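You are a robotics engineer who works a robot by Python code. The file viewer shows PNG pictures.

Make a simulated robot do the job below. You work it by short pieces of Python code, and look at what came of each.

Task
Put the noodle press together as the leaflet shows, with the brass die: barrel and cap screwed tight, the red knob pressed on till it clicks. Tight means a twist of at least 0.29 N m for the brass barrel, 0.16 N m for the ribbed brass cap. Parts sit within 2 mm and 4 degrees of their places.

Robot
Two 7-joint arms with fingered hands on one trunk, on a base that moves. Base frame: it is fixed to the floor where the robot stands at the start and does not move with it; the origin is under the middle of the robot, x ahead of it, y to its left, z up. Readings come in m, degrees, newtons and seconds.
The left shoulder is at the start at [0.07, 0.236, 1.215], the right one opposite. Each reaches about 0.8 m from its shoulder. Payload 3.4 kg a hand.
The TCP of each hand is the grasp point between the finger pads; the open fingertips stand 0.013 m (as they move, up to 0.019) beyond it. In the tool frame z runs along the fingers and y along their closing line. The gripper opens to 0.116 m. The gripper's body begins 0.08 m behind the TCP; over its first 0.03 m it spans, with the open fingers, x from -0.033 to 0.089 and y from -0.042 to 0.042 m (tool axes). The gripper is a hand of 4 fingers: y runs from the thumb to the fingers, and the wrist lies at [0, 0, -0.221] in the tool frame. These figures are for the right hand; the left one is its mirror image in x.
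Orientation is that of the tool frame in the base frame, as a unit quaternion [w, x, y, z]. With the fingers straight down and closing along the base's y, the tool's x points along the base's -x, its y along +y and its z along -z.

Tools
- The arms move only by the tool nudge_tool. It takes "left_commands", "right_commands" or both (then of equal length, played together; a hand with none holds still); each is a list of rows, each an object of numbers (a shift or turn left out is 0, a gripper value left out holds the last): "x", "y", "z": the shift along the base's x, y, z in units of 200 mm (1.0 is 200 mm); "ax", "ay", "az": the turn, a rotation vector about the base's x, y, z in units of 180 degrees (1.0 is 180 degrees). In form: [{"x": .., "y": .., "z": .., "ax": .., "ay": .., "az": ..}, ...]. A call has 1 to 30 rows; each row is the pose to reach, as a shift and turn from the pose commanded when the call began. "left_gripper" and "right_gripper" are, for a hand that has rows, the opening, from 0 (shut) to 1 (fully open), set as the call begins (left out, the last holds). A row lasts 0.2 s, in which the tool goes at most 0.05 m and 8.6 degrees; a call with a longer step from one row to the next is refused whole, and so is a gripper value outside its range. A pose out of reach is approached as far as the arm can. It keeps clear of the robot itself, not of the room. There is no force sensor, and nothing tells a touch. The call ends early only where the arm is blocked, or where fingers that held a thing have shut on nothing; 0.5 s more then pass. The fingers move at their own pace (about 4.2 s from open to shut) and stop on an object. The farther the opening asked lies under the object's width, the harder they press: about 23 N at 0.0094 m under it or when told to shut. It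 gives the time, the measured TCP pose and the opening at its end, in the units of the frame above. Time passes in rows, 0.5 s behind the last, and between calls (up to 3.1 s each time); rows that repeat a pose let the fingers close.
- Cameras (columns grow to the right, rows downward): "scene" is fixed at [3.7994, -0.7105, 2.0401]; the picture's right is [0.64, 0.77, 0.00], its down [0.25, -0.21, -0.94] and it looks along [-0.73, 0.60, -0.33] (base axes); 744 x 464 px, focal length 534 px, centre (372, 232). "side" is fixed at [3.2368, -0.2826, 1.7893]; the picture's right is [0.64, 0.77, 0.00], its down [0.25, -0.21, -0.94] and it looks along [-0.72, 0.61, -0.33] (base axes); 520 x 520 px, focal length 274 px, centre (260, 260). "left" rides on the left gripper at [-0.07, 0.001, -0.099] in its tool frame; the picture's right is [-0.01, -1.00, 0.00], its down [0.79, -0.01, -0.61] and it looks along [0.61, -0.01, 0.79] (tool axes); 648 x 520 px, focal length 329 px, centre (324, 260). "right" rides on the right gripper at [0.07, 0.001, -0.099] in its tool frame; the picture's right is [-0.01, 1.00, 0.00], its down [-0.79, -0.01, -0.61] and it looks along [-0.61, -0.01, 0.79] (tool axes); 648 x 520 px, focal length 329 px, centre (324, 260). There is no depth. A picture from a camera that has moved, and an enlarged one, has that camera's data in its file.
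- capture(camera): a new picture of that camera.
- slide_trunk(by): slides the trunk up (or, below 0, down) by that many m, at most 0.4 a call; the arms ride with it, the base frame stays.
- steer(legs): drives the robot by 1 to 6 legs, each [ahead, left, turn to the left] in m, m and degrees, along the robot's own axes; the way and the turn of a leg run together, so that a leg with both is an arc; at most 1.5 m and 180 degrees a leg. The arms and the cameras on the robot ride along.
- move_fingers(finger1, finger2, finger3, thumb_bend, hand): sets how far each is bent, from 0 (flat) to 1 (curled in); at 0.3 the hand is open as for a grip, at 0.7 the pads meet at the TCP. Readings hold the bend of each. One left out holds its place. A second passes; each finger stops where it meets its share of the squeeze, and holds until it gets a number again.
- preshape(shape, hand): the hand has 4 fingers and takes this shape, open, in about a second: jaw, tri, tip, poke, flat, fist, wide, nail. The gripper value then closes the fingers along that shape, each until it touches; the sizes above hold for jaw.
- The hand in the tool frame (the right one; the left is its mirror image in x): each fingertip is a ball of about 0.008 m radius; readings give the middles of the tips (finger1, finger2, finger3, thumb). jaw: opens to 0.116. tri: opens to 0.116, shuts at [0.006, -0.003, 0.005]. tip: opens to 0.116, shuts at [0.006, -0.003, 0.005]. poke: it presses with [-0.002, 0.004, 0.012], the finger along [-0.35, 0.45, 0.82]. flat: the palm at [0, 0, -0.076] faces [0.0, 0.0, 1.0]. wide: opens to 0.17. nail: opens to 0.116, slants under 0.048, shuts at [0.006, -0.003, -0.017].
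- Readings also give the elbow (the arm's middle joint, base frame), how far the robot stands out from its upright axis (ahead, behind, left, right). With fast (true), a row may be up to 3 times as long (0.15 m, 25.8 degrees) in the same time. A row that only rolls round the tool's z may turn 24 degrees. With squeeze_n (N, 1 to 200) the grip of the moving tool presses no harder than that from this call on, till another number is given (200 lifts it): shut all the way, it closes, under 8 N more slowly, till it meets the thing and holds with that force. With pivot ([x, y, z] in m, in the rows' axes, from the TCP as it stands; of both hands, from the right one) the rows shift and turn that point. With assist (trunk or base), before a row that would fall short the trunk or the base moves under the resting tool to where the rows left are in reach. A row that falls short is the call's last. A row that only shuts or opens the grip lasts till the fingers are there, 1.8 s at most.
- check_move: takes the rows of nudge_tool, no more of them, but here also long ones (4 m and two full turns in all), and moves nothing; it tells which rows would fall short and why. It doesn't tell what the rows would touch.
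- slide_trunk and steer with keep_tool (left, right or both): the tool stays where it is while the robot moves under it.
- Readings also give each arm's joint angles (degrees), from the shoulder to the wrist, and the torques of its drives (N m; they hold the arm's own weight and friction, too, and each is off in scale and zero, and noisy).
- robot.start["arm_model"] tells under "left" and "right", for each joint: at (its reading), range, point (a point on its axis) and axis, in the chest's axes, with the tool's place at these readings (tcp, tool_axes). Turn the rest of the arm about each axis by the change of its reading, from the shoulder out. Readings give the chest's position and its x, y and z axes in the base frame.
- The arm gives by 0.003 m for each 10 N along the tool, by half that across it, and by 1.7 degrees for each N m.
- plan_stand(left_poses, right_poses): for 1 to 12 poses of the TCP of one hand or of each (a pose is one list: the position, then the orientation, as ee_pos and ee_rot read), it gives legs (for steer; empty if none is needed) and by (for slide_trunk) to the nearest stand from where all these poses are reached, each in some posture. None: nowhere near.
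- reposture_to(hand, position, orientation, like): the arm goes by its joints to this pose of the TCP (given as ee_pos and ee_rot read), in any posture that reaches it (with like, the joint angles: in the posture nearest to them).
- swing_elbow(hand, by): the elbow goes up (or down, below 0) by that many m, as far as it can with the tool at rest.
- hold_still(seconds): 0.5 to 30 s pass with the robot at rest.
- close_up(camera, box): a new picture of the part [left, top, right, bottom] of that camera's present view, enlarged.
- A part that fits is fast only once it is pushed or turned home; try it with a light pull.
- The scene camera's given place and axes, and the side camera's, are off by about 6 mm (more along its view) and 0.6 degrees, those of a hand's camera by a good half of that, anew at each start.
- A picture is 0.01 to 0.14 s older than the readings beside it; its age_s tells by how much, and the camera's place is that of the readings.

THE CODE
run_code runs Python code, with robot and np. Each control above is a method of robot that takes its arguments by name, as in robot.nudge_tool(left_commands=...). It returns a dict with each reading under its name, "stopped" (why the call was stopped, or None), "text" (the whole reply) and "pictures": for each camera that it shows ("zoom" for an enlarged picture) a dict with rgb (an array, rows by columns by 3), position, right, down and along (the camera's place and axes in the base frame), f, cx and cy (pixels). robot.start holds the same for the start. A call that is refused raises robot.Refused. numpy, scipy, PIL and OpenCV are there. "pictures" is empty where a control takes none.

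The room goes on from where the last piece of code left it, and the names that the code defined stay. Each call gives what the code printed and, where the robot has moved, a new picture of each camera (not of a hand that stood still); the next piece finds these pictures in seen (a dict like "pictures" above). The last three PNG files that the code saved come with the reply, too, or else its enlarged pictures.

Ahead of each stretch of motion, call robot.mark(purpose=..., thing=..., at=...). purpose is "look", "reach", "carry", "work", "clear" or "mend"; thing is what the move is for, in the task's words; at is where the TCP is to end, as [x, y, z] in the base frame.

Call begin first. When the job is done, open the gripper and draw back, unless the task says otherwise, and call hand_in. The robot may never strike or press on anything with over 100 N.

Request:
begin()

```text
The code runs in /workdir/runs/start0.
t: 0.0
left_ee_pos: [0.2978, 0.455, 1.1892]
left_ee_rot: [0.0, 0.0, 1.0, -0.001]
left_grip_width: 0.116
left_shape: jaw
left_bend: [0.3, 0.3, 0.3, 0.3]
left_fingertips: [[-0.019, 0.0662, 0.0054], [0.0192, 0.0662, 0.0053], [0.0189, -0.0657, 0.0052], [-0.0195, -0.0661, 0.0054]]
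left_joint angles: [44.0, 118.0, -21.2, 112.3, -60.8, 105.0, -79.4]
left_joint torques: [2.22, 7.58, 3.73, -2.29, -0.01, -0.17, 0.01]
left_elbow: [0.0075, 0.482, 1.3183]
right_ee_pos: [0.2822, 0.0427, 1.216]
right_ee_rot: [0.0, 0.0, 1.0, -0.001]
right_grip_width: 0.1158
right_shape: jaw
right_bend: [0.3, 0.3, 0.3, 0.3]
right_fingertips: [[0.0185, 0.0657, 0.0042], [-0.0184, 0.0661, 0.0052], [-0.0193, -0.0662, 0.0056], [0.019, -0.0661, 0.0048]]
right_joint angles: [106.2, 3.7, -62.1, 100.6, 113.2, -113.9, 16.0]
right_joint torques: [9.79, 1.07, 5.28, -2.51, 0.0, -0.01, -0.11]
right_elbow: [0.33, -0.2271, 1.3047]
trunk travel left (down, up): [-0.721, 0.219]
robot x, y, heading: [-0.0017, -0.0008, -0.1]
stands out: [0.398, 0.263, 0.552, 0.3]
chest position: [0.002, 0.0025, 1.2138]
chest axes: [[1.0, 0.0, -0.0016], [0.0, 1.0, -0.0017], [0.0016, 0.0017, 1.0]]
at 0 s; pictures: scene, right, left, side
```

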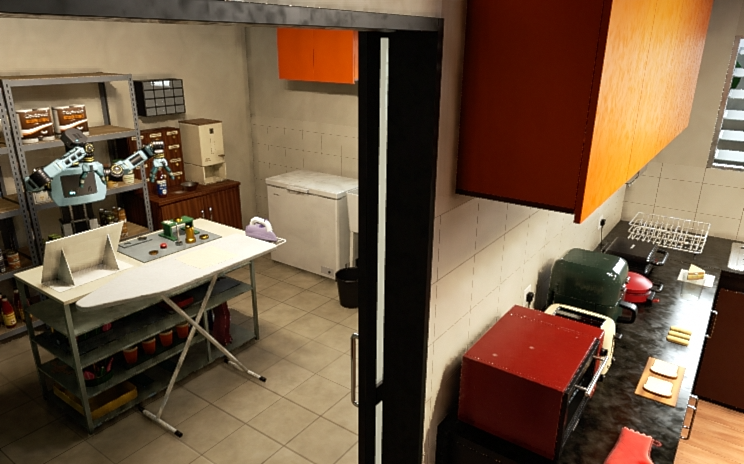

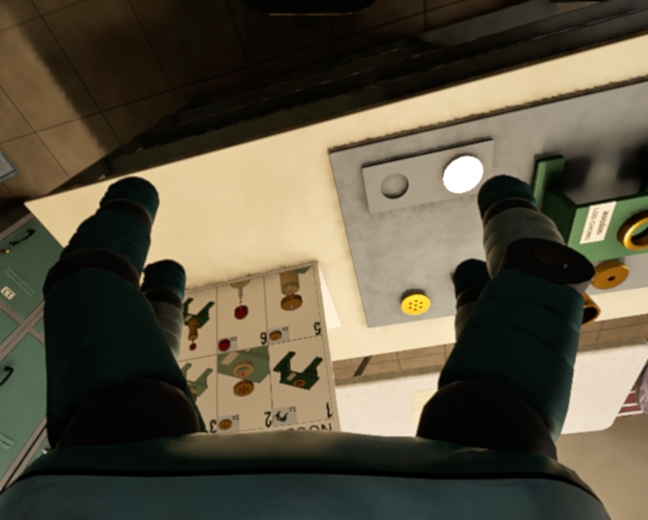

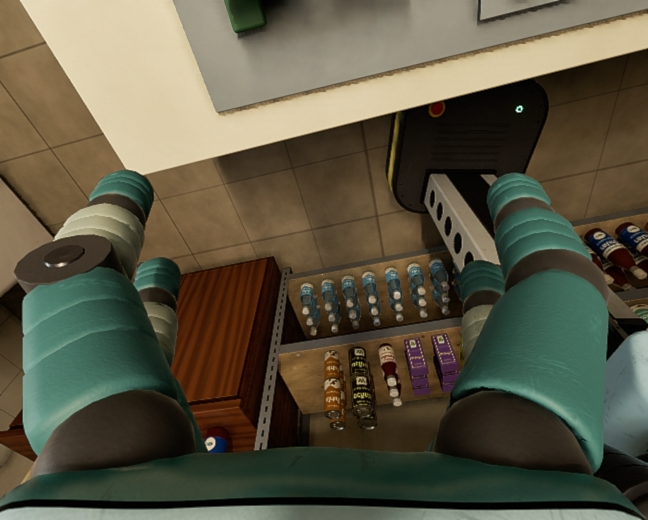

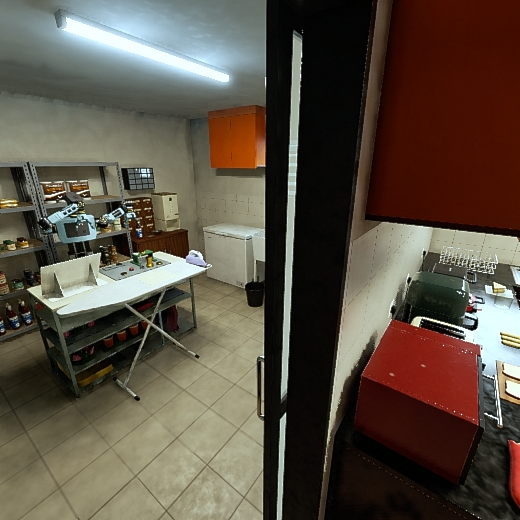

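```python
from PIL import Image
import os, json
print(robot.start.keys())
print(json.dumps(robot.start['arm_model'],default=str))
def save(p,name,rot=0):
    im=Image.fromarray(np.asarray(p['rgb']).astype('uint8'))
    if rot: im=im.rotate(rot,expand=True)
    im.save(name)
r=robot.close_up(camera='scene',box=[110,190,240,280]); print(r['text']); save(r['pictures']['zoom'],'a.png')
print({k:v for k,v in r['pictures']['zoom'].items() if k!='rgb'}, r['pictures']['zoom']['rgb'].shape)
r=robot.close_up(camera='side',box=[90,235,180,295]); save(r['pictures']['zoom'],'b.png')
r=robot.close_up(camera='right',box=[160,250,360,440]); save(r['pictures']['zoom'],'c.png',180)
```

```text
dict_keys(['stopped', 'text', 't', 'left_ee_pos', 'left_ee_rot', 'left_grip_width', 'left_shape', 'left_bend', 'left_fingertips', 'left_joint angles', 'left_joint torques', 'left_elbow', 'right_ee_pos', 'right_ee_rot', 'right_grip_width', 'right_shape', 'right_bend', 'right_fingertips', 'right_joint angles', 'right_joint torques', 'right_elbow', 'trunk travel left (down, up)', 'robot x, y, heading', 'stands out', 'chest position', 'chest axes', 'pictures', 'arm_model'])
{"left": {"at": [44.0, 118.01, -21.15, 112.27, -60.76, 104.97, -79.39], "range": [[-66.0, 170.0], [-23.0, 147.0], [-147.0, 147.0], [2.0, 144.0], [-164.0, 164.0], [-115.0, 115.0], [-172.0, 172.0]], "point": [[0.068, 0.1671, 0.0005], [0.068, 0.234, 0.0006], [0.0412, 0.3064, 0.0284], [0.0042, 0.4801, 0.1053], [0.0974, 0.4881, 0.1442], [0.2932, 0.4513, 0.198], [0.2933, 0.4513, 0.143]], "axis": [[0.0, -1.0, -0.0017], [0.7182, -0.0012, 0.6958], [0.3268, -0.8823, -0.3388], [0.3138, 0.4394, -0.8417], [-0.9488, 0.1782, -0.2607], [0.1842, 0.9829, 0.0014], [-0.0026, -0.001, 1.0]], "slides": [false, false, false, false, false, false, false], "tcp":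 [0.2937, 0.4515, -0.0234], "tool_axes": [[-1.0, 0.0001, -0.0026], [0.0001, 1.0, 0.001], [0.0026, 0.001, -1.0]]}, "right": {"at": [106.24, 3.7, -62.07, 100.63, 113.16, -113.93, 15.97], "range": [[-66.0, 170.0], [-23.0, 147.0], [-147.0, 147.0], [2.0, 144.0], [-164.0, 164.0], [-115.0, 115.0], [-172.0, 172.0]], "point": [[0.068, -0.1713, -0.0001], [0.068, -0.2382, -0.0002], [0.1466, -0.2435, 0.0228], [0.3277, -0.2307, 0.0899], [0.3298, -0.1426, 0.1398], [0.2777, 0.0385, 0.2238], [0.2778, 0.0387, 0.1688]], "axis": [[0.0, -1.0, -0.0017], [0.2812, 0.0017, -0.9597], [0.9577, -0.065, 0.2805], [-0.2774, -0.4688, 0.8386], [-0.2524, 0.8778, 0.4072], [0.9614, 0.2751, 0.0029], [0.0024, 0.0024, -1.0]], "slides": [false, false, false, false, false, false, false], "tcp": [0.2782, 0.0391, 0.0024], "tool_axes": [[-1.0, 0.0001, -0.0024], [0.0001, 1.0, 0.0024], [0.0024, 0.0024, -1.0]]}}
5.16 times; it has an f, cx and cy of its own
{'position': array([ 3.7994, -0.7105,  2.0401]), 'right': array([0.6381, 0.77  , 0.    ]), 'down': array([ 0.2532, -0.2098, -0.9444]), 'along': array([-0.7272,  0.6026, -0.3288]), 'f': 2753.4, 'cx': 1387.6, 'cy': 216.5, 'age_s': 0.052} (464, 744, 3)
at 0 s; pictures: a.png, b.png, c.png
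```

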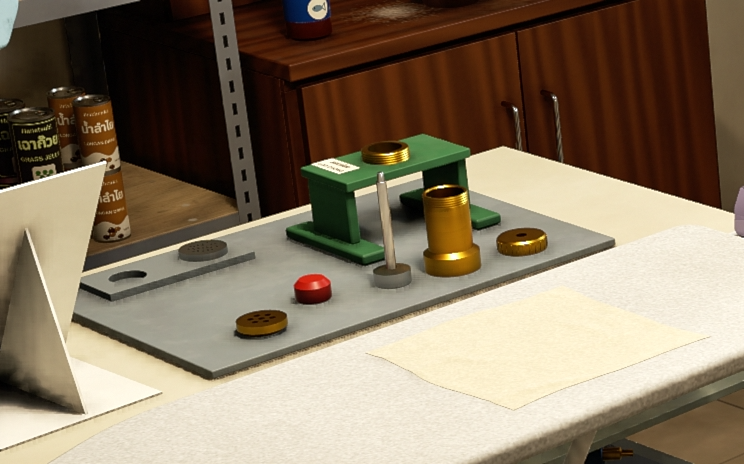

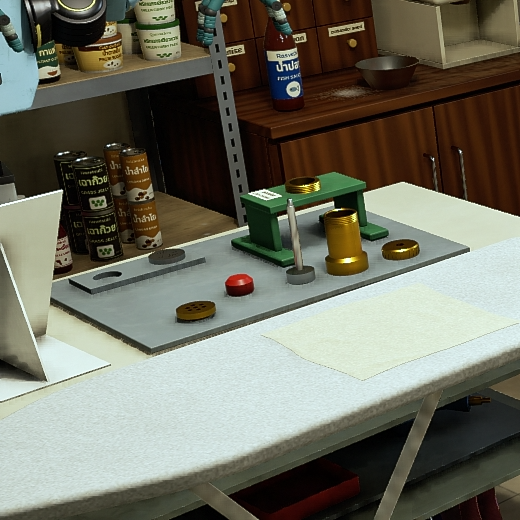

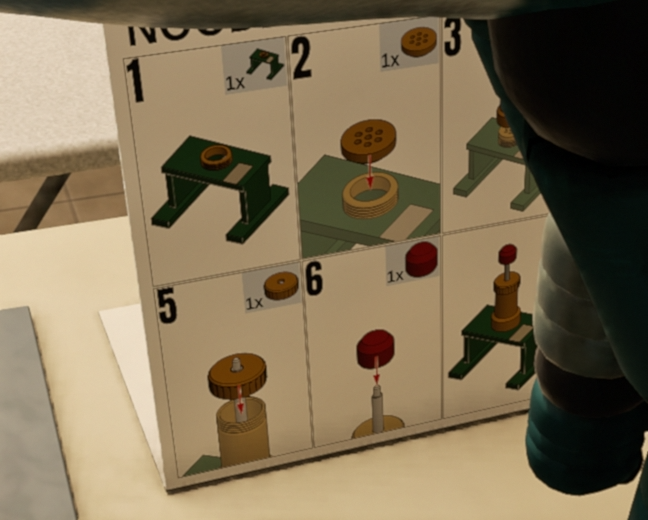

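```python
Z={}
def cu(cam,box,name,rot=0):
    r=robot.close_up(camera=cam,box=box); p=r['pictures']['zoom']; save(p,name+'.png',rot); Z[name]=p; return p
cu('scene',[140,205,220,255],'s1')
cu('right',[520,130,648,340],'r1')
cu('right',[340,130,520,330],'r2')
for c,p in robot.start['pictures'].items(): print(c,{k:v for k,v in p.items() if k!='rgb'})
```

```text
scene {'position': array([ 3.7994, -0.7105,  2.0401]), 'right': array([0.6381, 0.77  , 0.    ]), 'down': array([ 0.2532, -0.2098, -0.9444]), 'along': array([-0.7272,  0.6026, -0.3288]), 'f': 534.1, 'cx': 372.0, 'cy': 232.0, 'age_s': 0.052}
right {'position': array([0.2125, 0.0444, 1.3149]), 'right': array([ 0.0087,  1.    , -0.0017]), 'down': array([ 0.7956, -0.0059,  0.6057]), 'along': array([ 0.6057, -0.0066, -0.7956]), 'f': 329.0, 'cx': 324.0, 'cy': 260.0, 'age_s': 0.037}
left {'position': array([0.3676, 0.4558, 1.2867]), 'right': array([ 0.0096, -1.    ,  0.002 ]), 'down': array([-0.7944, -0.0065,  0.6073]), 'along': array([-0.6072, -0.0075, -0.7944]), 'f': 329.0, 'cx': 324.0, 'cy': 260.0, 'age_s': 0.023}
side {'position': array([ 3.2368, -0.2826,  1.7893]), 'right': array([0.642 , 0.7667, 0.    ]), 'down': array([ 0.2524, -0.2113, -0.9443]), 'along': array([-0.724 ,  0.6062, -0.3292]), 'f': 273.5, 'cx': 260.0, 'cy': 260.0, 'age_s': 0.042}
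at 0 s; pictures: s1.png, r1.png, r2.png
```

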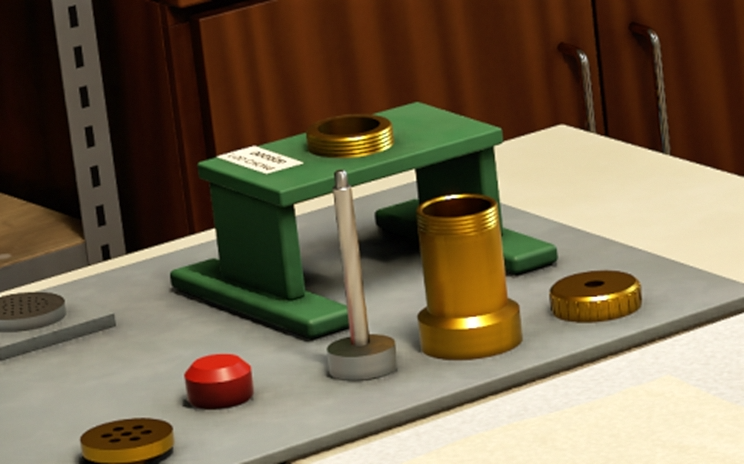

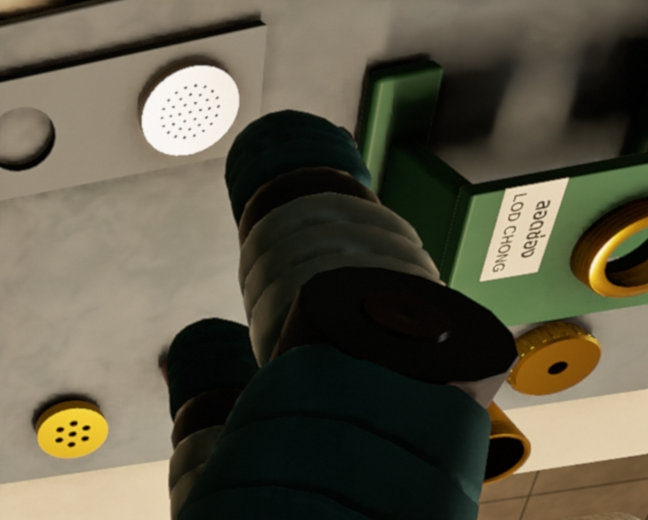

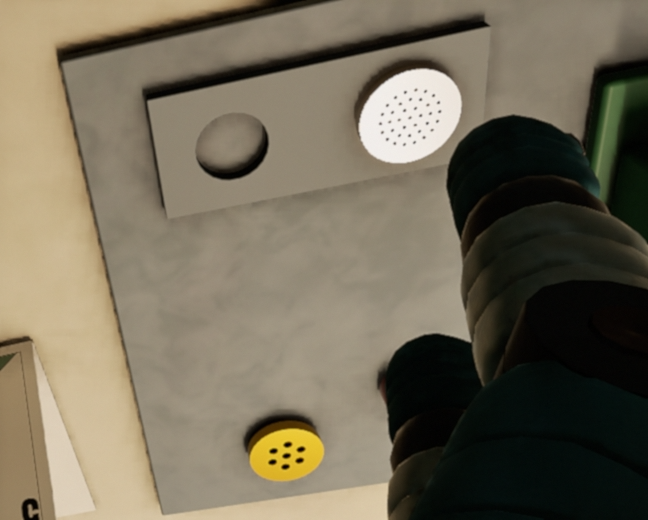

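```python
from scipy.spatial.transform import Rotation as Rot
np.set_printoptions(precision=4,suppress=True,linewidth=160)
def ray(p,u,v):
    d=np.array(p['along'])+np.array(p['right'])*(u-p['cx'])/p['f']+np.array(p['down'])*(v-p['cy'])/p['f']
    return np.array(p['position'],float),d/np.linalg.norm(d)
def onz(p,u,v,z):
    o,d=ray(p,u,v); return o+d*(z-o[2])/d[2]
def tri(*obs):
    A=np.zeros((3,3));b=np.zeros(3);rs=[ray(*o) for o in obs]
    for o,d in rs:
        M=np.eye(3)-np.outer(d,d);A+=M;b+=M@o
    X=np.linalg.solve(A,b)
    return X,[round(float(np.linalg.norm(np.cross(X-o,d))),4) for o,d in rs]
def proj(p,X):
    q=np.asarray(X)-np.array(p['position']); z=q@np.array(p['along'])
    return np.stack([p['cx']+p['f']*(q@np.array(p['right']))/z,p['cy']+p['f']*(q@np.array(p['down']))/z],-1)
cu('scene',[110,190,240,280],'s0'); cu('side',[90,235,180,295],'d0')
P0=robot.start['pictures']
print('brass die top',tri((Z['s1'],127,435),(Z['r2'],287,455),(Z['d0'],195,308)))
print('steel die top',tri((Z['s0'],203,247),(Z['r2'],410,115),(Z['d0'],167,254)))
print('cap top',tri((Z['s1'],595,283),(Z['r1'],557,368),(Z['d0'],401,245)))
print('mat corner far right',tri((Z['s0'],213,373),(Z['r2'],163,514),(Z['d0'],149,349)))
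print('mat corner near left',tri((Z['s0'],213,373),(Z['r2'],163,514)))
print('frame top near right corner',tri((Z['s1'],199,163),(Z['r1'],470,195)))
print('table corner',tri((Z['s1'],560,125),(P0['left'],128,172)))
cu('left',[160,0,420,130],'l1')
```

```text
brass die top (array([0.6636, 0.2181, 0.8638]), [0.0313, 0.0028, 0.0331])
steel die top (array([0.3968, 0.241 , 0.8732]), [0.0349, 0.0036, 0.037])
cap top (array([0.6011, 0.5642, 0.8688]), [0.034, 0.0089, 0.0381])
mat corner far right (array([0.7469, 0.1322, 0.846 ]), [0.0297, 0.0026, 0.0297])
mat corner near left (array([0.7353, 0.1179, 0.8539]), [0.0132, 0.0132])
frame top near right corner (array([0.4028, 0.3379, 0.9647]), [0.0041, 0.0041])
table corner (array([0.1964, 0.6884, 0.8769]), [0.0172, 0.0172])
at 0 s; pictures: s0.png, d0.png, l1.png
```

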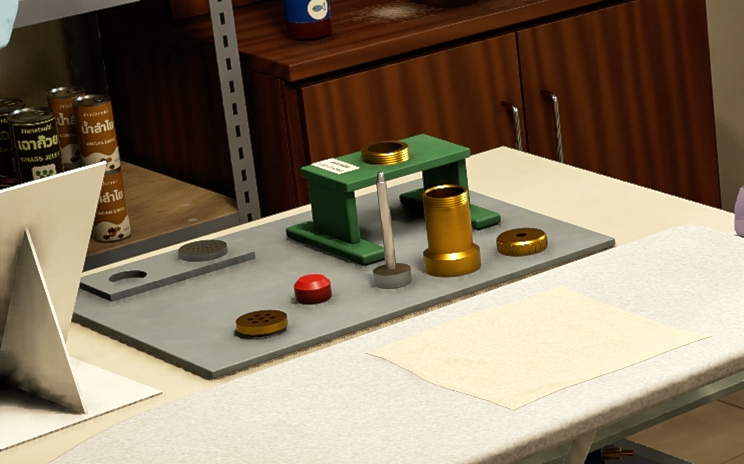

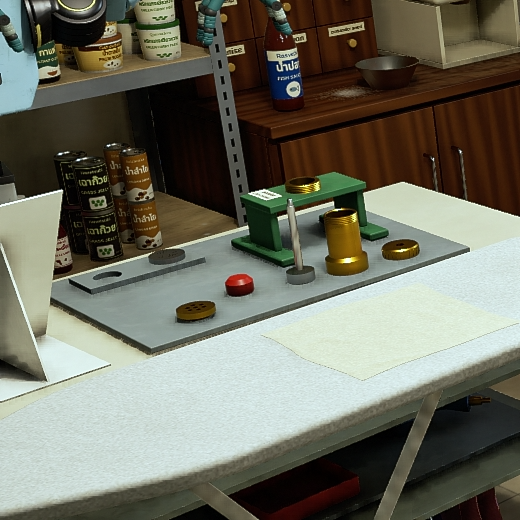

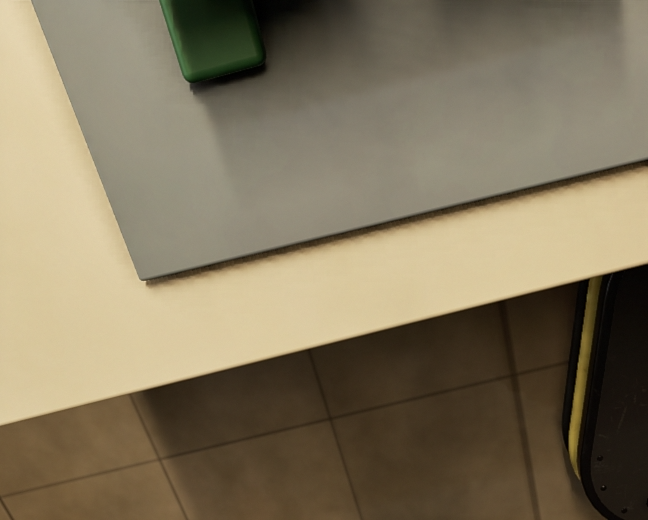

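```python
cu('left',[450,0,590,80],'l2')
cu('right',[420,110,560,220],'r3')
cu('scene',[20,120,180,220],'s2')
```

```text
at 0 s; pictures: l2.png, r3.png, s2.png
```

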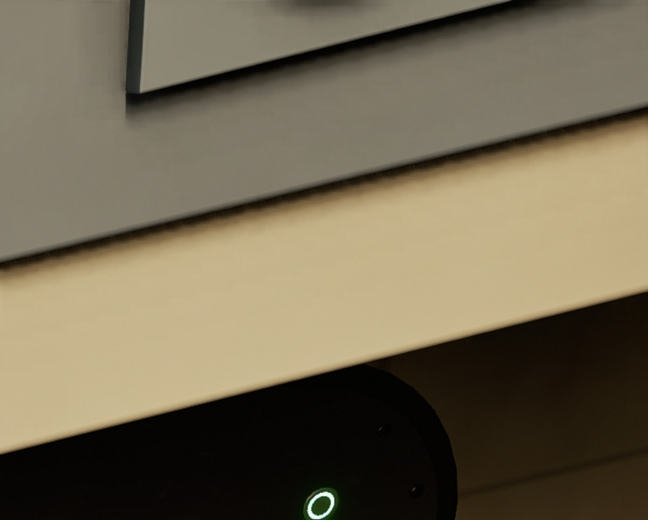

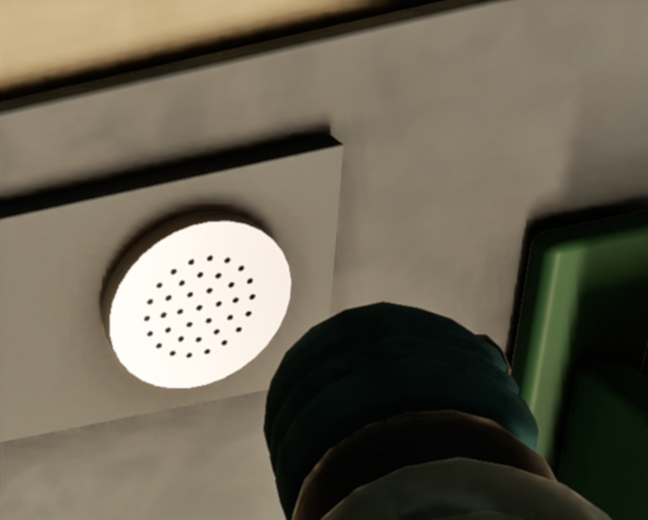

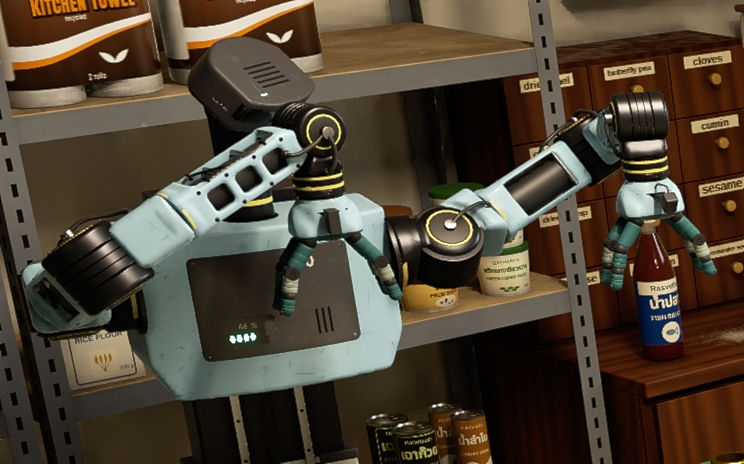

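```python
X,e=tri((Z['l2'],140,93),(Z['r3'],342,145)); print('rack top corner',X,e)
X,e=tri((Z['l2'],127,95),(Z['r3'],331,134)); print('rack bottom corner',X,e)
for z in (0.84,0.85,0.86):
    print(z)
    print(' mat near-left',onz(Z['l1'],141,279,z),'near-right',onz(Z['r2'],61,62,z),'far-right',onz(Z['r2'],163,514,z))
    print(' edge l',onz(Z['l2'],0,262,z),onz(Z['l2'],648,104,z),' edge r',onz(Z['r3'],0,112,z),onz(Z['r3'],500,2,z))
print(proj(Z['s2'],robot.start['left_ee_pos']),proj(Z['s2'],robot.start['right_ee_pos']))
```

```text
rack top corner [0.3604 0.2832 0.8413] [0.0013, 0.0013]
rack bottom corner [0.3598 0.283  0.8328] [0.0012, 0.0012]
0.84
 mat near-left [0.2619 0.5904 0.84  ] near-right [0.3798 0.0492 0.84  ] far-right [0.7577 0.1337 0.84  ]
 edge l [0.3247 0.3081 0.84  ] [0.3582 0.1614 0.84  ]  edge r [0.3514 0.177  0.84  ] [0.3215 0.3169 0.84  ]
0.85
 mat near-left [0.2643 0.5874 0.85  ] near-right [0.3763 0.0491 0.85  ] far-right [0.7462 0.1318 0.85  ]
 edge l [0.3256 0.3114 0.85  ] [0.3584 0.168  0.85  ]  edge r [0.3484 0.1742 0.85  ] [0.3192 0.3111 0.85  ]
0.86
 mat near-left [0.2666 0.5844 0.86  ] near-right [0.3727 0.049  0.86  ] far-right [0.7348 0.1299 0.86  ]
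 edge l [0.3266 0.3147 0.86  ] [0.3586 0.1746 0.86  ]  edge r [0.3455 0.1714 0.86  ] [0.3169 0.3054 0.86  ]
[695.1488 289.6656] [377.6215 315.6448]
at 0 s; pictures: none, as the robot has not moved
```

```python
from scipy.optimize import least_squares
zm=0.833
pts={'mat_fr':onz(Z['r2'],163,514,zm),'die':onz(Z['r2'],287,455,zm+0.012),'steel':onz(Z['r2'],410,115,zm+0.018),'cap':onz(Z['r1'],557,368,zm+0.018),'tab':onz(P0['left'],128,172,zm-0.006),'hole':onz(Z['r2'],232,146,zm+0.008)}
print(pts)
obs_s={'mat_fr':('s0',213,373),'die':('s1',127,435),'steel':('s0',203,247),'cap':('s1',595,283),'tab':('s1',560,125),'hole':('s0',128,276)}
obs_d={'mat_fr':('d0',149,349),'die':('d0',195,308),'steel':('d0',167,254),'cap':('d0',401,245),'tab':('d0',405,182),'hole':('d0',108,274)}
def corr(p,rv):
    R=Rot.from_rotvec(rv); q=dict(p)
    for k in('right','down','along'): q[k]=R.apply(np.array(p[k]))
    return q
CR={}
for nm,ob in(('scene',obs_s),('side',obs_d)):
    f=lambda rv:np.concatenate([proj(corr(Z[o[0]],rv),pts[k])-o[1:] for k,o in ob.items()]+[rv*100])
    s=least_squares(f,np.zeros(3)); CR[nm]=s.x; print(nm,np.degrees(s.x),s.fun.round(1))
S1=corr(Z['s1'],CR['scene'])
mm=np.linalg.norm(pts['cap']-S1['position'])
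for nm,(u,v) in {'knob':(219,396),'plunger':(362,367),'barrel':(471,342),'cap':(596,307)}.items():
    X=onz(S1,u,v,zm); dep=(X-S1['position'])@S1['along']; print(nm,X,'mm/px',dep/S1['f']*1000)
print('collar top',tri((S1,350,125),(P0['right'],643,231)))
print('frame corner',tri((S1,199,163),(Z['r1'],470,195)))
```

```text
{'mat_fr': array([0.7658, 0.135 , 0.833 ]), 'die': array([0.6849, 0.2233, 0.845 ]), 'steel': array([0.4079, 0.2475, 0.851 ]), 'cap': array([0.6129, 0.5712, 0.851 ]), 'tab': array([0.1755, 0.7389, 0.827 ]), 'hole': array([0.4306, 0.1509, 0.841 ])}
scene [ 0.0742 -0.5092 -0.6571] [-4.1 -3.1 -0.1  3.6 -1.2  0.9 -1.9  1.4  5.5 -5.  -0.4  2.1  0.1 -0.9 -1.1]
side [ 0.1953 -0.3627  0.6305] [-0.  -2.9  1.2  0.8 -0.2 -0.  -1.2  1.1 -0.2 -0.8  0.2  1.8  0.3 -0.6  1.1]
knob [0.6146 0.3069 0.833 ] mm/px 0.6678685588238904
plunger [0.6216 0.4013 0.833 ] mm/px 0.6784867398583742
barrel [0.6217 0.4775 0.833 ] mm/px 0.6878776423458627
cap [0.6096 0.5729 0.833 ] mm/px 0.7013949693219794
collar top (array([0.4513, 0.4703, 0.9445]), [0.0042, 0.0042])
frame corner (array([0.4233, 0.374 , 0.9316]), [0.0019, 0.0019])
at 0 s; pictures: none, as the robot has not moved
```

```python
cu('left',[370,60,580,230],'l3')
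cu('right',[200,0,480,150],'r4')
cu('scene',[0,200,300,450],'s3')
q=[0,0,1,0]
poses=[[0.685,0.223,0.845]+q,[0.615,0.307,0.85]+q,[0.622,0.401,0.95]+q,[0.622,0.4775,0.9]+q,[0.612,0.572,0.845]+q,[0.451,0.47,0.96]+q,[0.451,0.47,1.2]+q]
for kw in (dict(left_poses=poses),dict(right_poses=poses)):
    try:
        r=robot.plan_stand(**kw); print(r['text'])
    except robot.Refused as e: print(e)
```

```text
legs: [[0.0, 0.225, 0.0], [0.0, 0.0, -60.0]]
by: -0.1
legs: [[0.0, 0.225, 0.0], [0.0, 0.0, 90.0]]
by: -0.1
at 0 s; pictures: scene, side, l3.png, r4.png, s3.png
```

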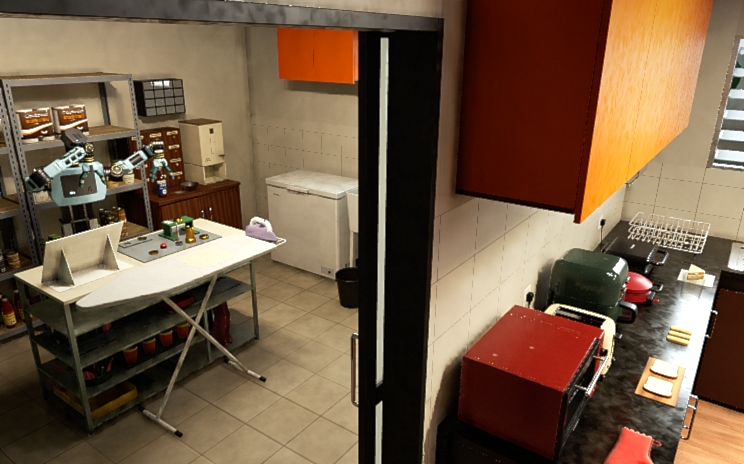

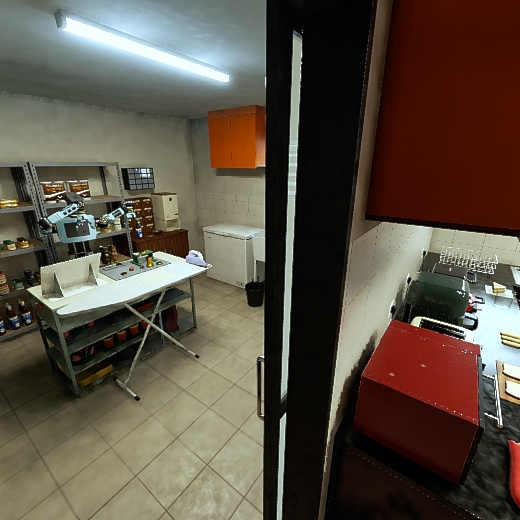

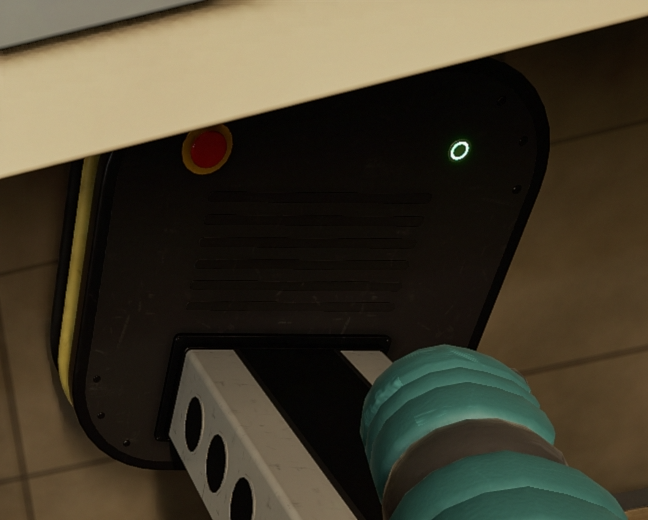

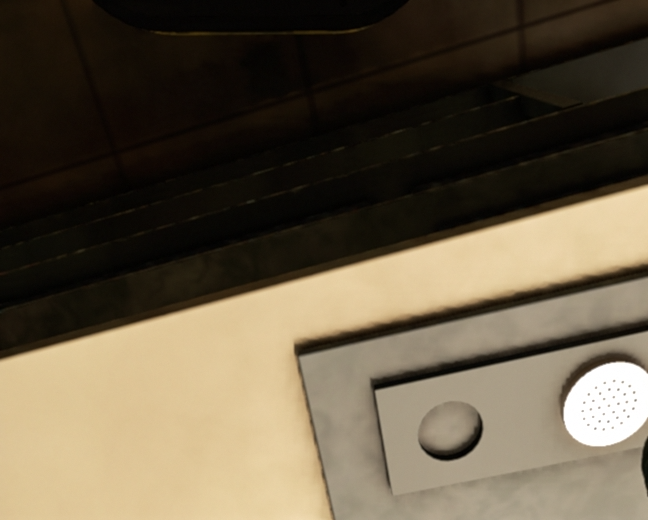

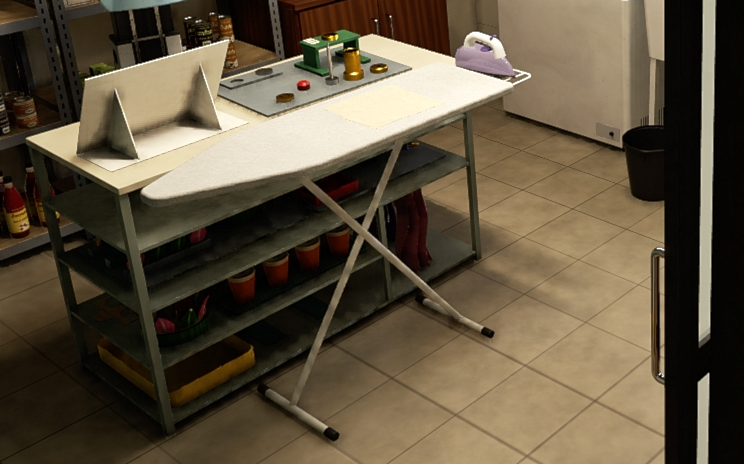

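```python
th=np.radians(12.7); nA=np.array([np.cos(th),np.sin(th),0]); nB=np.array([-np.sin(th),np.cos(th),0])
def ab(X): X=np.asarray(X); return np.array([X@nA,X@nB,X[2]])
def xyz(a,b,z): return a*nA+b*nB+np.array([0,0,z])
for z in (0.05,0.1,0.15,0.2,0.25):
    print(z,'front',onz(Z['r4'],150,32,z),onz(Z['r4'],350,32,z),'left',onz(Z['l3'],80,165,z),onz(Z['l3'],52,340,z),'right',onz(Z['l3'],545,170,z),onz(Z['l3'],480,345,z),'back',onz(Z['l3'],150,470,z))
print('table edge',ab(onz(Z['r4'],0,357,0.827)),ab(onz(Z['r4'],648,185,0.827)),ab(onz(Z['l3'],0,178,0.827)),ab(onz(Z['l3'],648,15,0.827)))
print('cabinet behind', ab(onz(P0['left'],275,258,0.8)), ab(onz(P0['left'],290,275,0.1)))
AM=robot.start['arm_model']
def fk(side,q,full=False):
    m=AM[side]; R=np.eye(3); t=np.zeros(3); P=[]
    for i in range(7):
        ax=np.array(m['axis'][i]); ax/=np.linalg.norm(ax); p=np.array(m['point'][i])
        P.append((R@p+t,R@ax))
        Ri=Rot.from_rotvec(ax*np.radians(q[i]-m['at'][i])).as_matrix()
        t=t+R@(p-Ri@p); R=R@Ri
    T=np.array(m['tool_axes']).T
    if full: return R@np.array(m['tcp'])+t,R@T,P
    return R@np.array(m['tcp'])+t,R@T
for s in('left','right'):
    p=np.array(AM[s]['point']); print(s,np.linalg.norm(p[3]-p[1]),np.linalg.norm(p[5]-p[3]))
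    for e in (2,10,20,30,40,50,60):
        q=list(AM[s]['at']); q[3]=e; _,_,P=fk(s,q,True); print(e,round(np.linalg.norm(P[5][0]-P[1][0]),4),end='; ')
    print()
```

```text
0.05 front [ 0.2214 -0.1401  0.05  ] [0.2237 0.126  0.05  ] left [0.0742 0.1986 0.05  ] [-0.1369  0.2048  0.05  ] right [ 0.0736 -0.3417  0.05  ] [-0.1387 -0.3476  0.05  ] back [-0.325   0.0442  0.05  ]
0.1 front [ 0.221  -0.1328  0.1   ] [0.2233 0.1228 0.1   ] left [0.086 0.209 0.1  ] [-0.1165  0.2149  0.1   ] right [ 0.0855 -0.3094  0.1   ] [-0.1183 -0.3151  0.1   ] back [-0.297   0.0608  0.1   ]
0.15 front [ 0.2207 -0.1255  0.15  ] [0.2228 0.1195 0.15  ] left [0.0979 0.2194 0.15  ] [-0.0961  0.2251  0.15  ] right [ 0.0974 -0.2772  0.15  ] [-0.0978 -0.2826  0.15  ] back [-0.269   0.0775  0.15  ]
0.2 front [ 0.2203 -0.1182  0.2   ] [0.2224 0.1163 0.2   ] left [0.1098 0.2298 0.2   ] [-0.0757  0.2352  0.2   ] right [ 0.1093 -0.245   0.2   ] [-0.0773 -0.2501  0.2   ] back [-0.241   0.0941  0.2   ]
0.25 front [ 0.22   -0.1109  0.25  ] [0.2219 0.1131 0.25  ] left [0.1216 0.2402 0.25  ] [-0.0553  0.2454  0.25  ] right [ 0.1212 -0.2127  0.25  ] [-0.0568 -0.2177  0.25  ] back [-0.213   0.1107  0.25  ]
table edge [ 0.3424 -0.2246  0.827 ] [0.3354 0.1787 0.827 ] [0.3334 0.3288 0.827 ] [0.34   0.0699 0.827 ]
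cabinet behind [0.1187 0.5289 0.8   ] [-0.4814  0.7273  0.1   ]
left 0.27495043189636925 0.30486674138055797
2 0.5779; 10 0.5798; 20 0.5782; 30 0.5722; 40 0.5619; 50 0.5473; 60 0.5286; 
right 0.2749879088250972 0.3047914861015642
2 0.5778; 10 0.5797; 20 0.5781; 30 0.5722; 40 0.5618; 50 0.5473; 60 0.5285;
at 0 s; pictures: none, as the robot has not moved
```

```python
from scipy.interpolate import PchipInterpolator
from scipy.ndimage import gaussian_filter1d
def q2R(q): return Rot.from_quat([q[1],q[2],q[3],q[0]])
def R2q(R): x,y,z,w=R.as_quat(); return [float(w),float(x),float(y),float(z)]
RD=q2R([0,0,1,0])
def Rz(d): return Rot.from_euler('z',d,degrees=True)
def down(yaw): return Rz(yaw)*RD
LAST=dict(robot.start); CMD={}
def sync(sides=('left','right')):
    for s in sides: CMD[s]=(np.array(LAST[s+'_ee_pos'],float),q2R(LAST[s+'_ee_rot']))
sync()
def upd(r):
    for k,v in r.items():
        if k!='pictures': LAST[k]=v
def show(sides=('right',)):
    print('t',LAST['t'],'stopped',LAST['stopped'])
    for s in sides:
        p=np.array(LAST[s+'_ee_pos']); R=q2R(LAST[s+'_ee_rot'])
        print(s,p,'err mm',((p-CMD[s][0])*1000).round(1),'rot err',np.degrees((R*CMD[s][1].inv()).as_rotvec()).round(2),'w',LAST[s+'_grip_width'],'\n  q',LAST[s+'_joint angles'],'\n  tq',LAST[s+'_joint torques'])
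def path(side,wps,n=None,step=0.035,ang=7.0,rnd=0.03,start=None):
    """wps: list of (pos,Rot); corner-rounded, eased path -> list of poses"""
    W=[start or CMD[side]]+[(np.array(p,float),R) for p,R in wps]
    L=[max(np.linalg.norm(b[0]-a[0])/step,np.degrees((b[1]*a[1].inv()).magnitude())/ang,1e-3) for a,b in zip(W,W[1:])]
    S=np.r_[0,np.cumsum(L)]; N=600; ss=np.linspace(0,S[-1],N); P=[];Q=[]
    for s in ss:
        i=min(np.searchsorted(S,s,side='right')-1,len(L)-1); f=(s-S[i])/L[i]; a,b=W[i],W[i+1]
        P.append(a[0]+f*(b[0]-a[0])); q=(Rot.from_rotvec(f*(b[1]*a[1].inv()).as_rotvec())*a[1]).as_quat()
        if Q and q@Q[-1]<0: q=-q
        Q.append(q)
    D=np.c_[np.array(P),np.array(Q)]
    if len(wps)>1 and rnd>0:
        sg=min(rnd/step/S[-1]*N/2,N/6); E=np.r_[2*D[0]-D[:0:-1],D,2*D[-1]-D[-2::-1]]
        D=gaussian_filter1d(E,sg,axis=0)[N-1:2*N-1]
    if n is None: n=max(2,int(np.ceil(S[-1]+1.5)))
    v=np.ones(n)
    if n>=5: v[[0,-1]]=0.45; v[[1,-2]]=0.85
    elif n>=3: v[[0,-1]]=0.6
    u=np.cumsum(v)/v.sum()*(N-1); out=[]
    for x in u:
        d=np.array([np.interp(x,np.arange(N),D[:,k]) for k in range(7)]); out.append((d[:3],Rot.from_quat(d[3:])))
    out[-1]=W[-1]
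    return out
def rows(side,poses):
    p0,R0=CMD[side]; out=[]
    for p,R in poses:
        d=(p-p0)/0.2; a=(R*R0.inv()).as_rotvec()/np.pi
        out.append(dict(zip(('x','y','z','ax','ay','az'),map(float,np.r_[d,a]))))
    return out
PICS=[]
def play(left=None,right=None,check=False,**kw):
    a={}
    if left is not None: a['left_commands']=rows('left',left)
    if right is not None: a['right_commands']=rows('right',right)
    if check:
        r=robot.check_move(**a); print(r['text']); return r
    r=robot.nudge_tool(**a,**kw); upd(r)
    if left is not None: CMD['left']=left[-1]
    if right is not None: CMD['right']=right[-1]
    show([s for s,v in(('left',left),('right',right)) if v is not None])
    if r['stopped']: print(r['text'])
    return r
def mark(purpose,thing,at): robot.mark(purpose=purpose,thing=thing,at=[round(float(x),4) for x in at])
print('leaflet corner',onz(P0['right'],318,262,0.83))
Rl=Rz(-21)*Rot.from_euler('y',-18,degrees=True)*RD
wrist=CMD['right'][0]+[0,0,0.221]
pl=wrist+Rl.apply([0,0,0.221])+[0.0,0,-0.01]
print(pl)
pp=path('right',[(pl,Rl)]); print(len(pp))
play(right=pp,check=True)
```

```text
leaflet corner [0.5863 0.0292 0.83  ]
[0.346  0.0182 1.2168]
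6
every row is in reach
right fingertips at the last pose, as now bent (base frame): [[0.353, 0.085, 1.206], [0.387, 0.072, 1.218], [0.339, -0.051, 1.218], [0.306, -0.038, 1.206]]
at 0 s; pictures: scene, side
```

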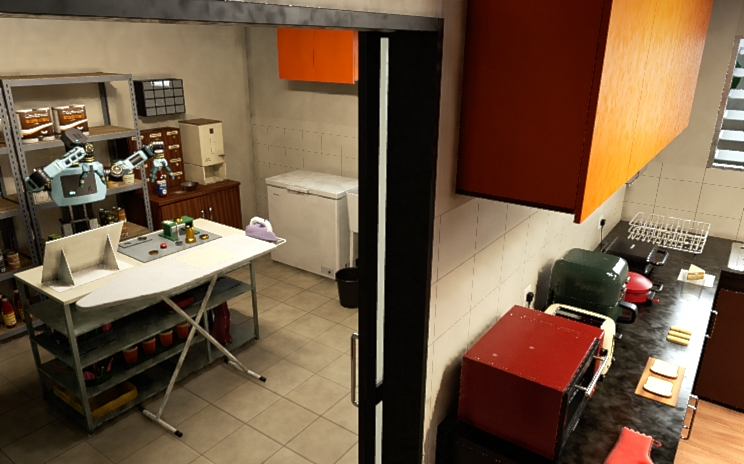

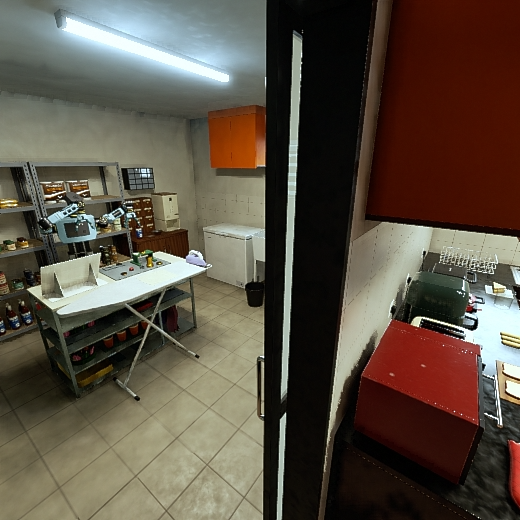

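```python
import cv2
def hires(cam,k=3):
    W,H=(648,520); big=np.zeros((H*k,W*k,3),np.uint8); base=None
    for i in range(k):
        for j in range(k):
            p=robot.close_up(camera=cam,box=[W*j/k,H*i/k,W*(j+1)/k,H*(i+1)/k])['pictures']['zoom']
            s=329.0*k/p['f']; M=np.array([[s,0,324*k-s*p['cx']+(s-1)/2],[0,s,260*k-s*p['cy']+(s-1)/2]])
            w=cv2.warpAffine(np.asarray(p['rgb']).astype(np.uint8),M,(W*k,H*k),flags=cv2.INTER_LINEAR,borderMode=cv2.BORDER_REPLICATE)
            big[H*i:H*(i+1),W*j:W*(j+1)]=w[H*i:H*(i+1),W*j:W*(j+1)]; base=p
    q=dict(base); q.update(rgb=big,f=329.0*k,cx=324.0*k,cy=260.0*k,ee=(np.array(LAST[cam+'_ee_pos']),q2R(LAST[cam+'_ee_rot'])),tips=np.array(LAST[cam+'_fingertips'])); return q
H={}
H['r0']=hires('right'); H['l0']=hires('left')
S3=corr(Z['s3'],CR['scene'])
bl=onz(P0['right'],318,262,0.83); br=onz(S3,77,152,0.83); print(bl,br,ab(bl),ab(br))
def onplane(p,u,v,n,c):
    o,d=ray(p,u,v); return o+d*(c-o@n)/(d@n)
tl=onplane(S3,228,40,nB,bl@nB); tr=onplane(S3,83,78,nB,br@nB); print(tl,tr)
CAM={}
for s in('left','right'):
    p=P0[s]; Ri=CMD[s][1].inv(); CAM[s]=dict(position=Ri.apply(p['position']-CMD[s][0]),right=Ri.apply(p['right']),down=Ri.apply(p['down']),along=Ri.apply(p['along']))
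print(CAM)
def camat(s,pos,R):
    c=CAM[s]; return dict(position=pos+R.apply(c['position']),right=R.apply(c['right']),down=R.apply(c['down']),along=R.apply(c['along']),f=329.,cx=324.,cy=260.)
for yaw,tilt in((-21,18),(-24,18),(-24,22),(-24,14)):
    Rl=Rz(yaw)*Rot.from_euler('y',-tilt,degrees=True)*RD; pl=wrist+Rl.apply([0,0,0.221])
    print(yaw,tilt,proj(camat('right',pl,Rl),np.array([bl,br,tl,tr])).round().tolist())
save(H['r0'],'h.png')
```

```text
[0.5863 0.0292 0.83  ] [ 0.698  -0.3712  0.83  ] [ 0.5783 -0.1004  0.83  ] [ 0.5993 -0.5156  0.83  ]
[0.743  0.0645 1.0877] [ 0.8469 -0.3377  1.0916]
{'left': {'position': array([-0.0698,  0.0006, -0.0975]), 'right': array([-0.0096, -1.    ,  0.    ]), 'down': array([ 0.7944, -0.0077, -0.6073]), 'along': array([ 0.6072, -0.0059,  0.7944])}, 'right': {'position': array([ 0.0697,  0.0015, -0.0989]), 'right': array([-0.0087,  1.    , -0.0003]), 'down': array([-0.7956, -0.0071, -0.6057]), 'along': array([-0.6057, -0.005 ,  0.7956])}}
-21 18 [[384.0, 132.0], [218.0, 232.0], [450.0, 315.0], [253.0, 367.0]]
-24 18 [[394.0, 129.0], [232.0, 235.0], [467.0, 312.0], [270.0, 368.0]]
-24 22 [[397.0, 96.0], [230.0, 210.0], [468.0, 286.0], [270.0, 343.0]]
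-24 14 [[391.0, 159.0], [234.0, 260.0], [466.0, 337.0], [269.0, 395.0]]
at 0 s; pictures: h.png
```

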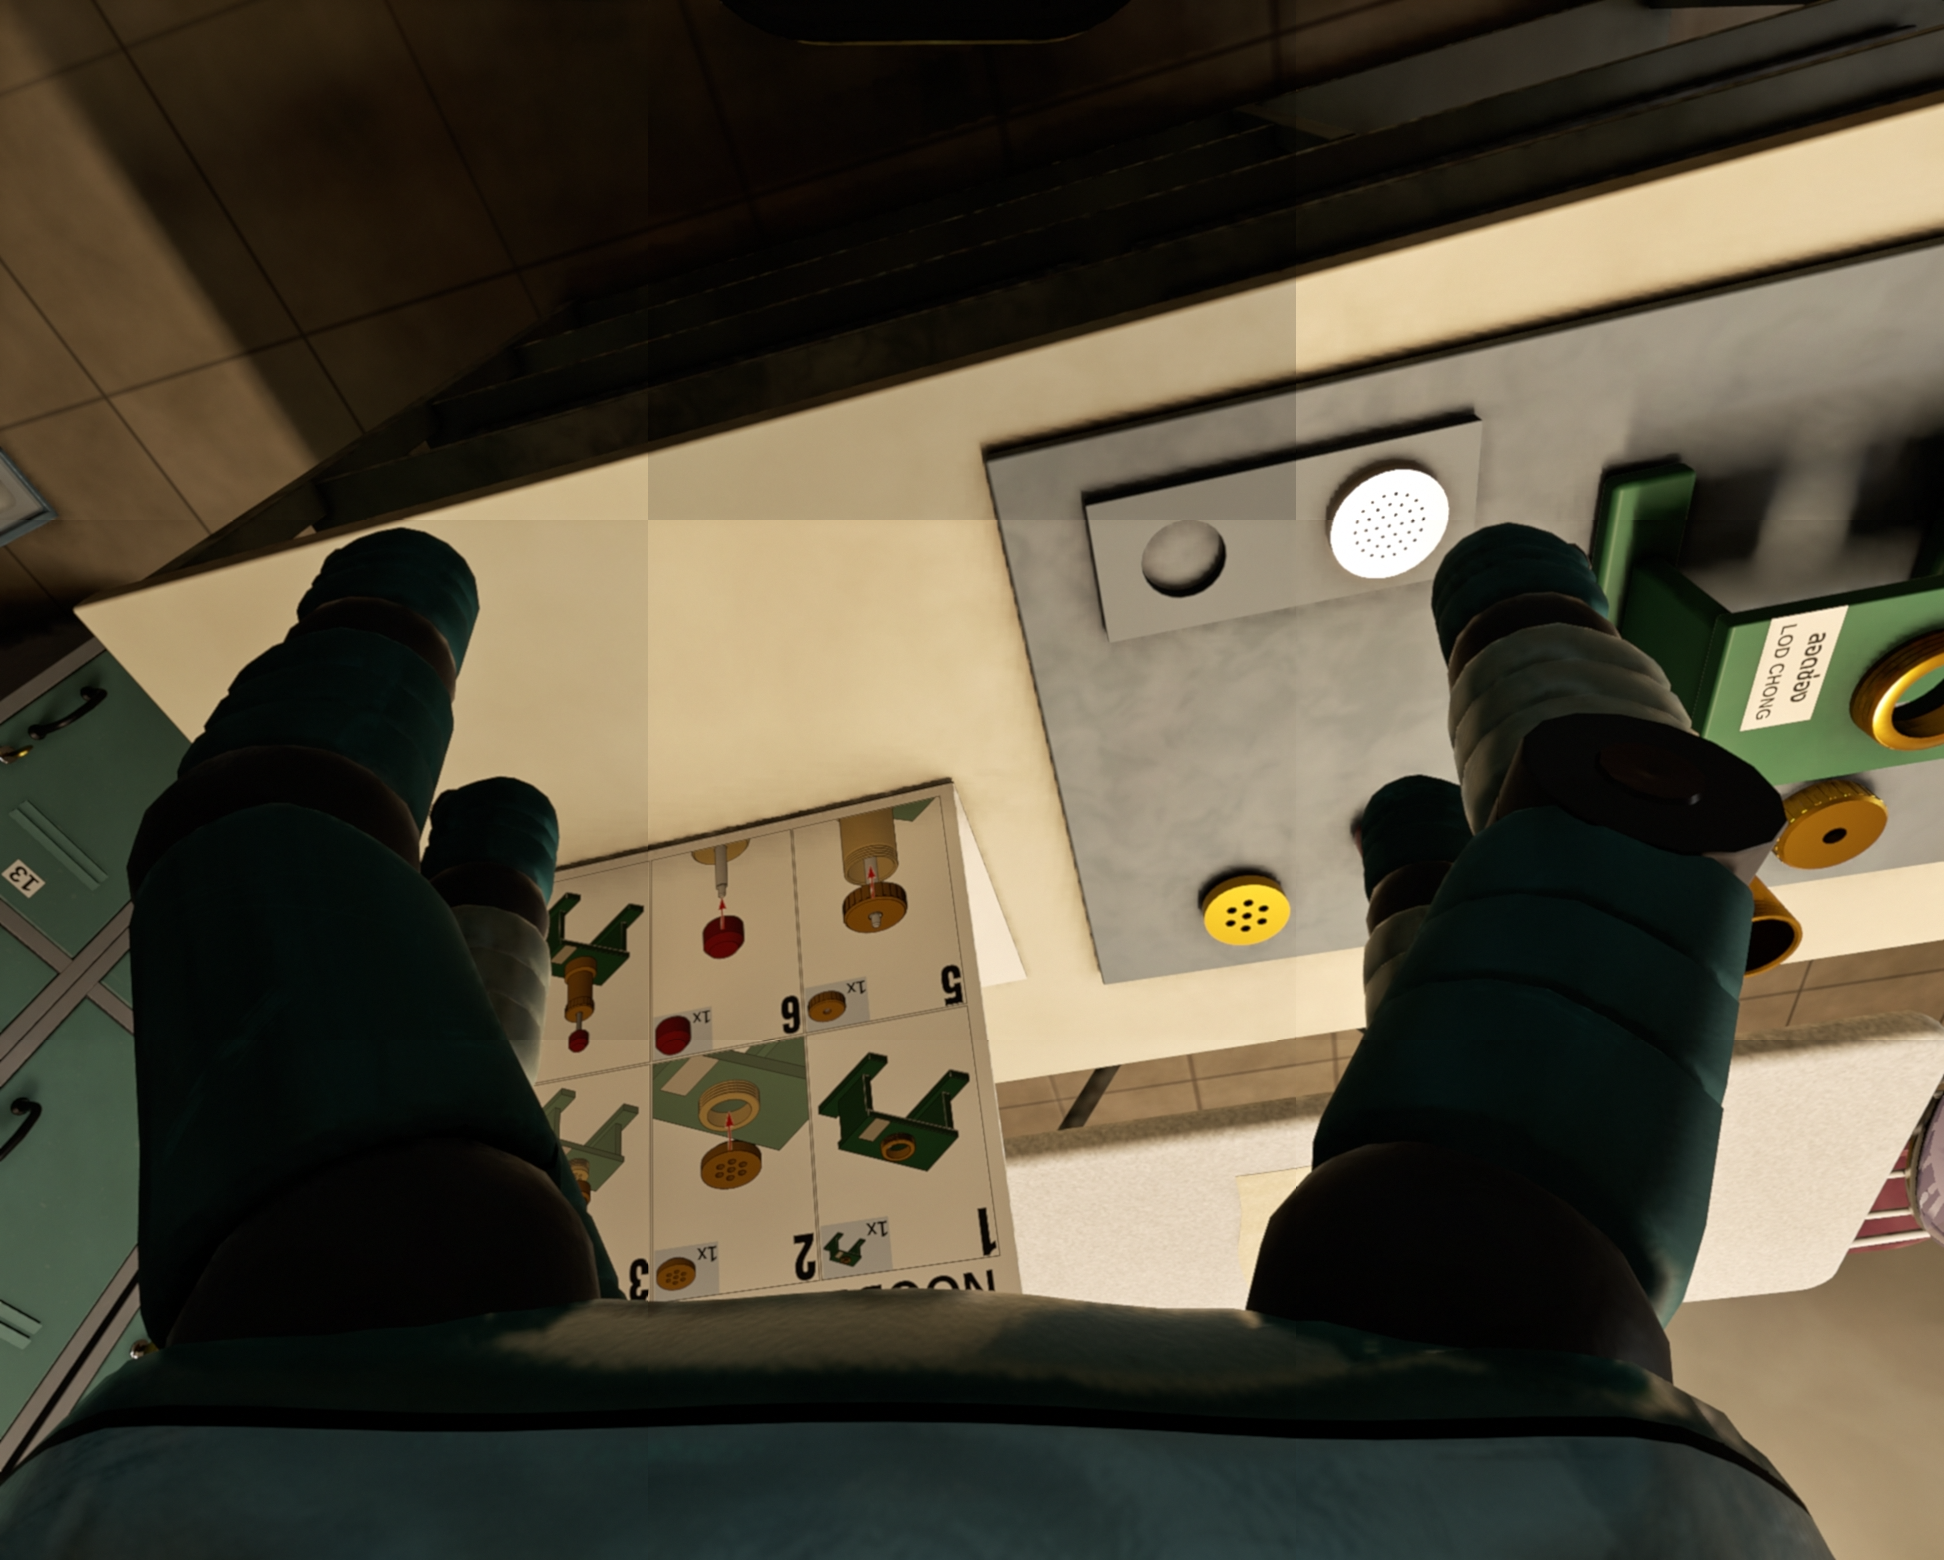

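```python
Rl=Rz(-18)*Rot.from_euler('y',-16,degrees=True)*RD; pl=wrist+Rl.apply([0,0,0.221])+[0,0,-0.01]
mark('look','leaflet',pl)
r=play(right=path('right',[(pl,Rl)]))
H['r1']=hires('right')
cu('right',[190,130,460,400],'lf',180)
```

```text
t 2.3 stopped None
right [0.3385 0.0233 1.2128] err mm [-1.6 -0.6 -1.8] rot err [ 0.13  0.26 -0.01] w 0.1158 
  q [124.2, 10.8, -79.9, 102.6, 112.0, -103.4, 22.6] 
  tq [8.94, 2.76, 4.87, -3.35, -0.12, -0.09, -0.03]
at 2 s; pictures: scene, right, side, lf.png
```

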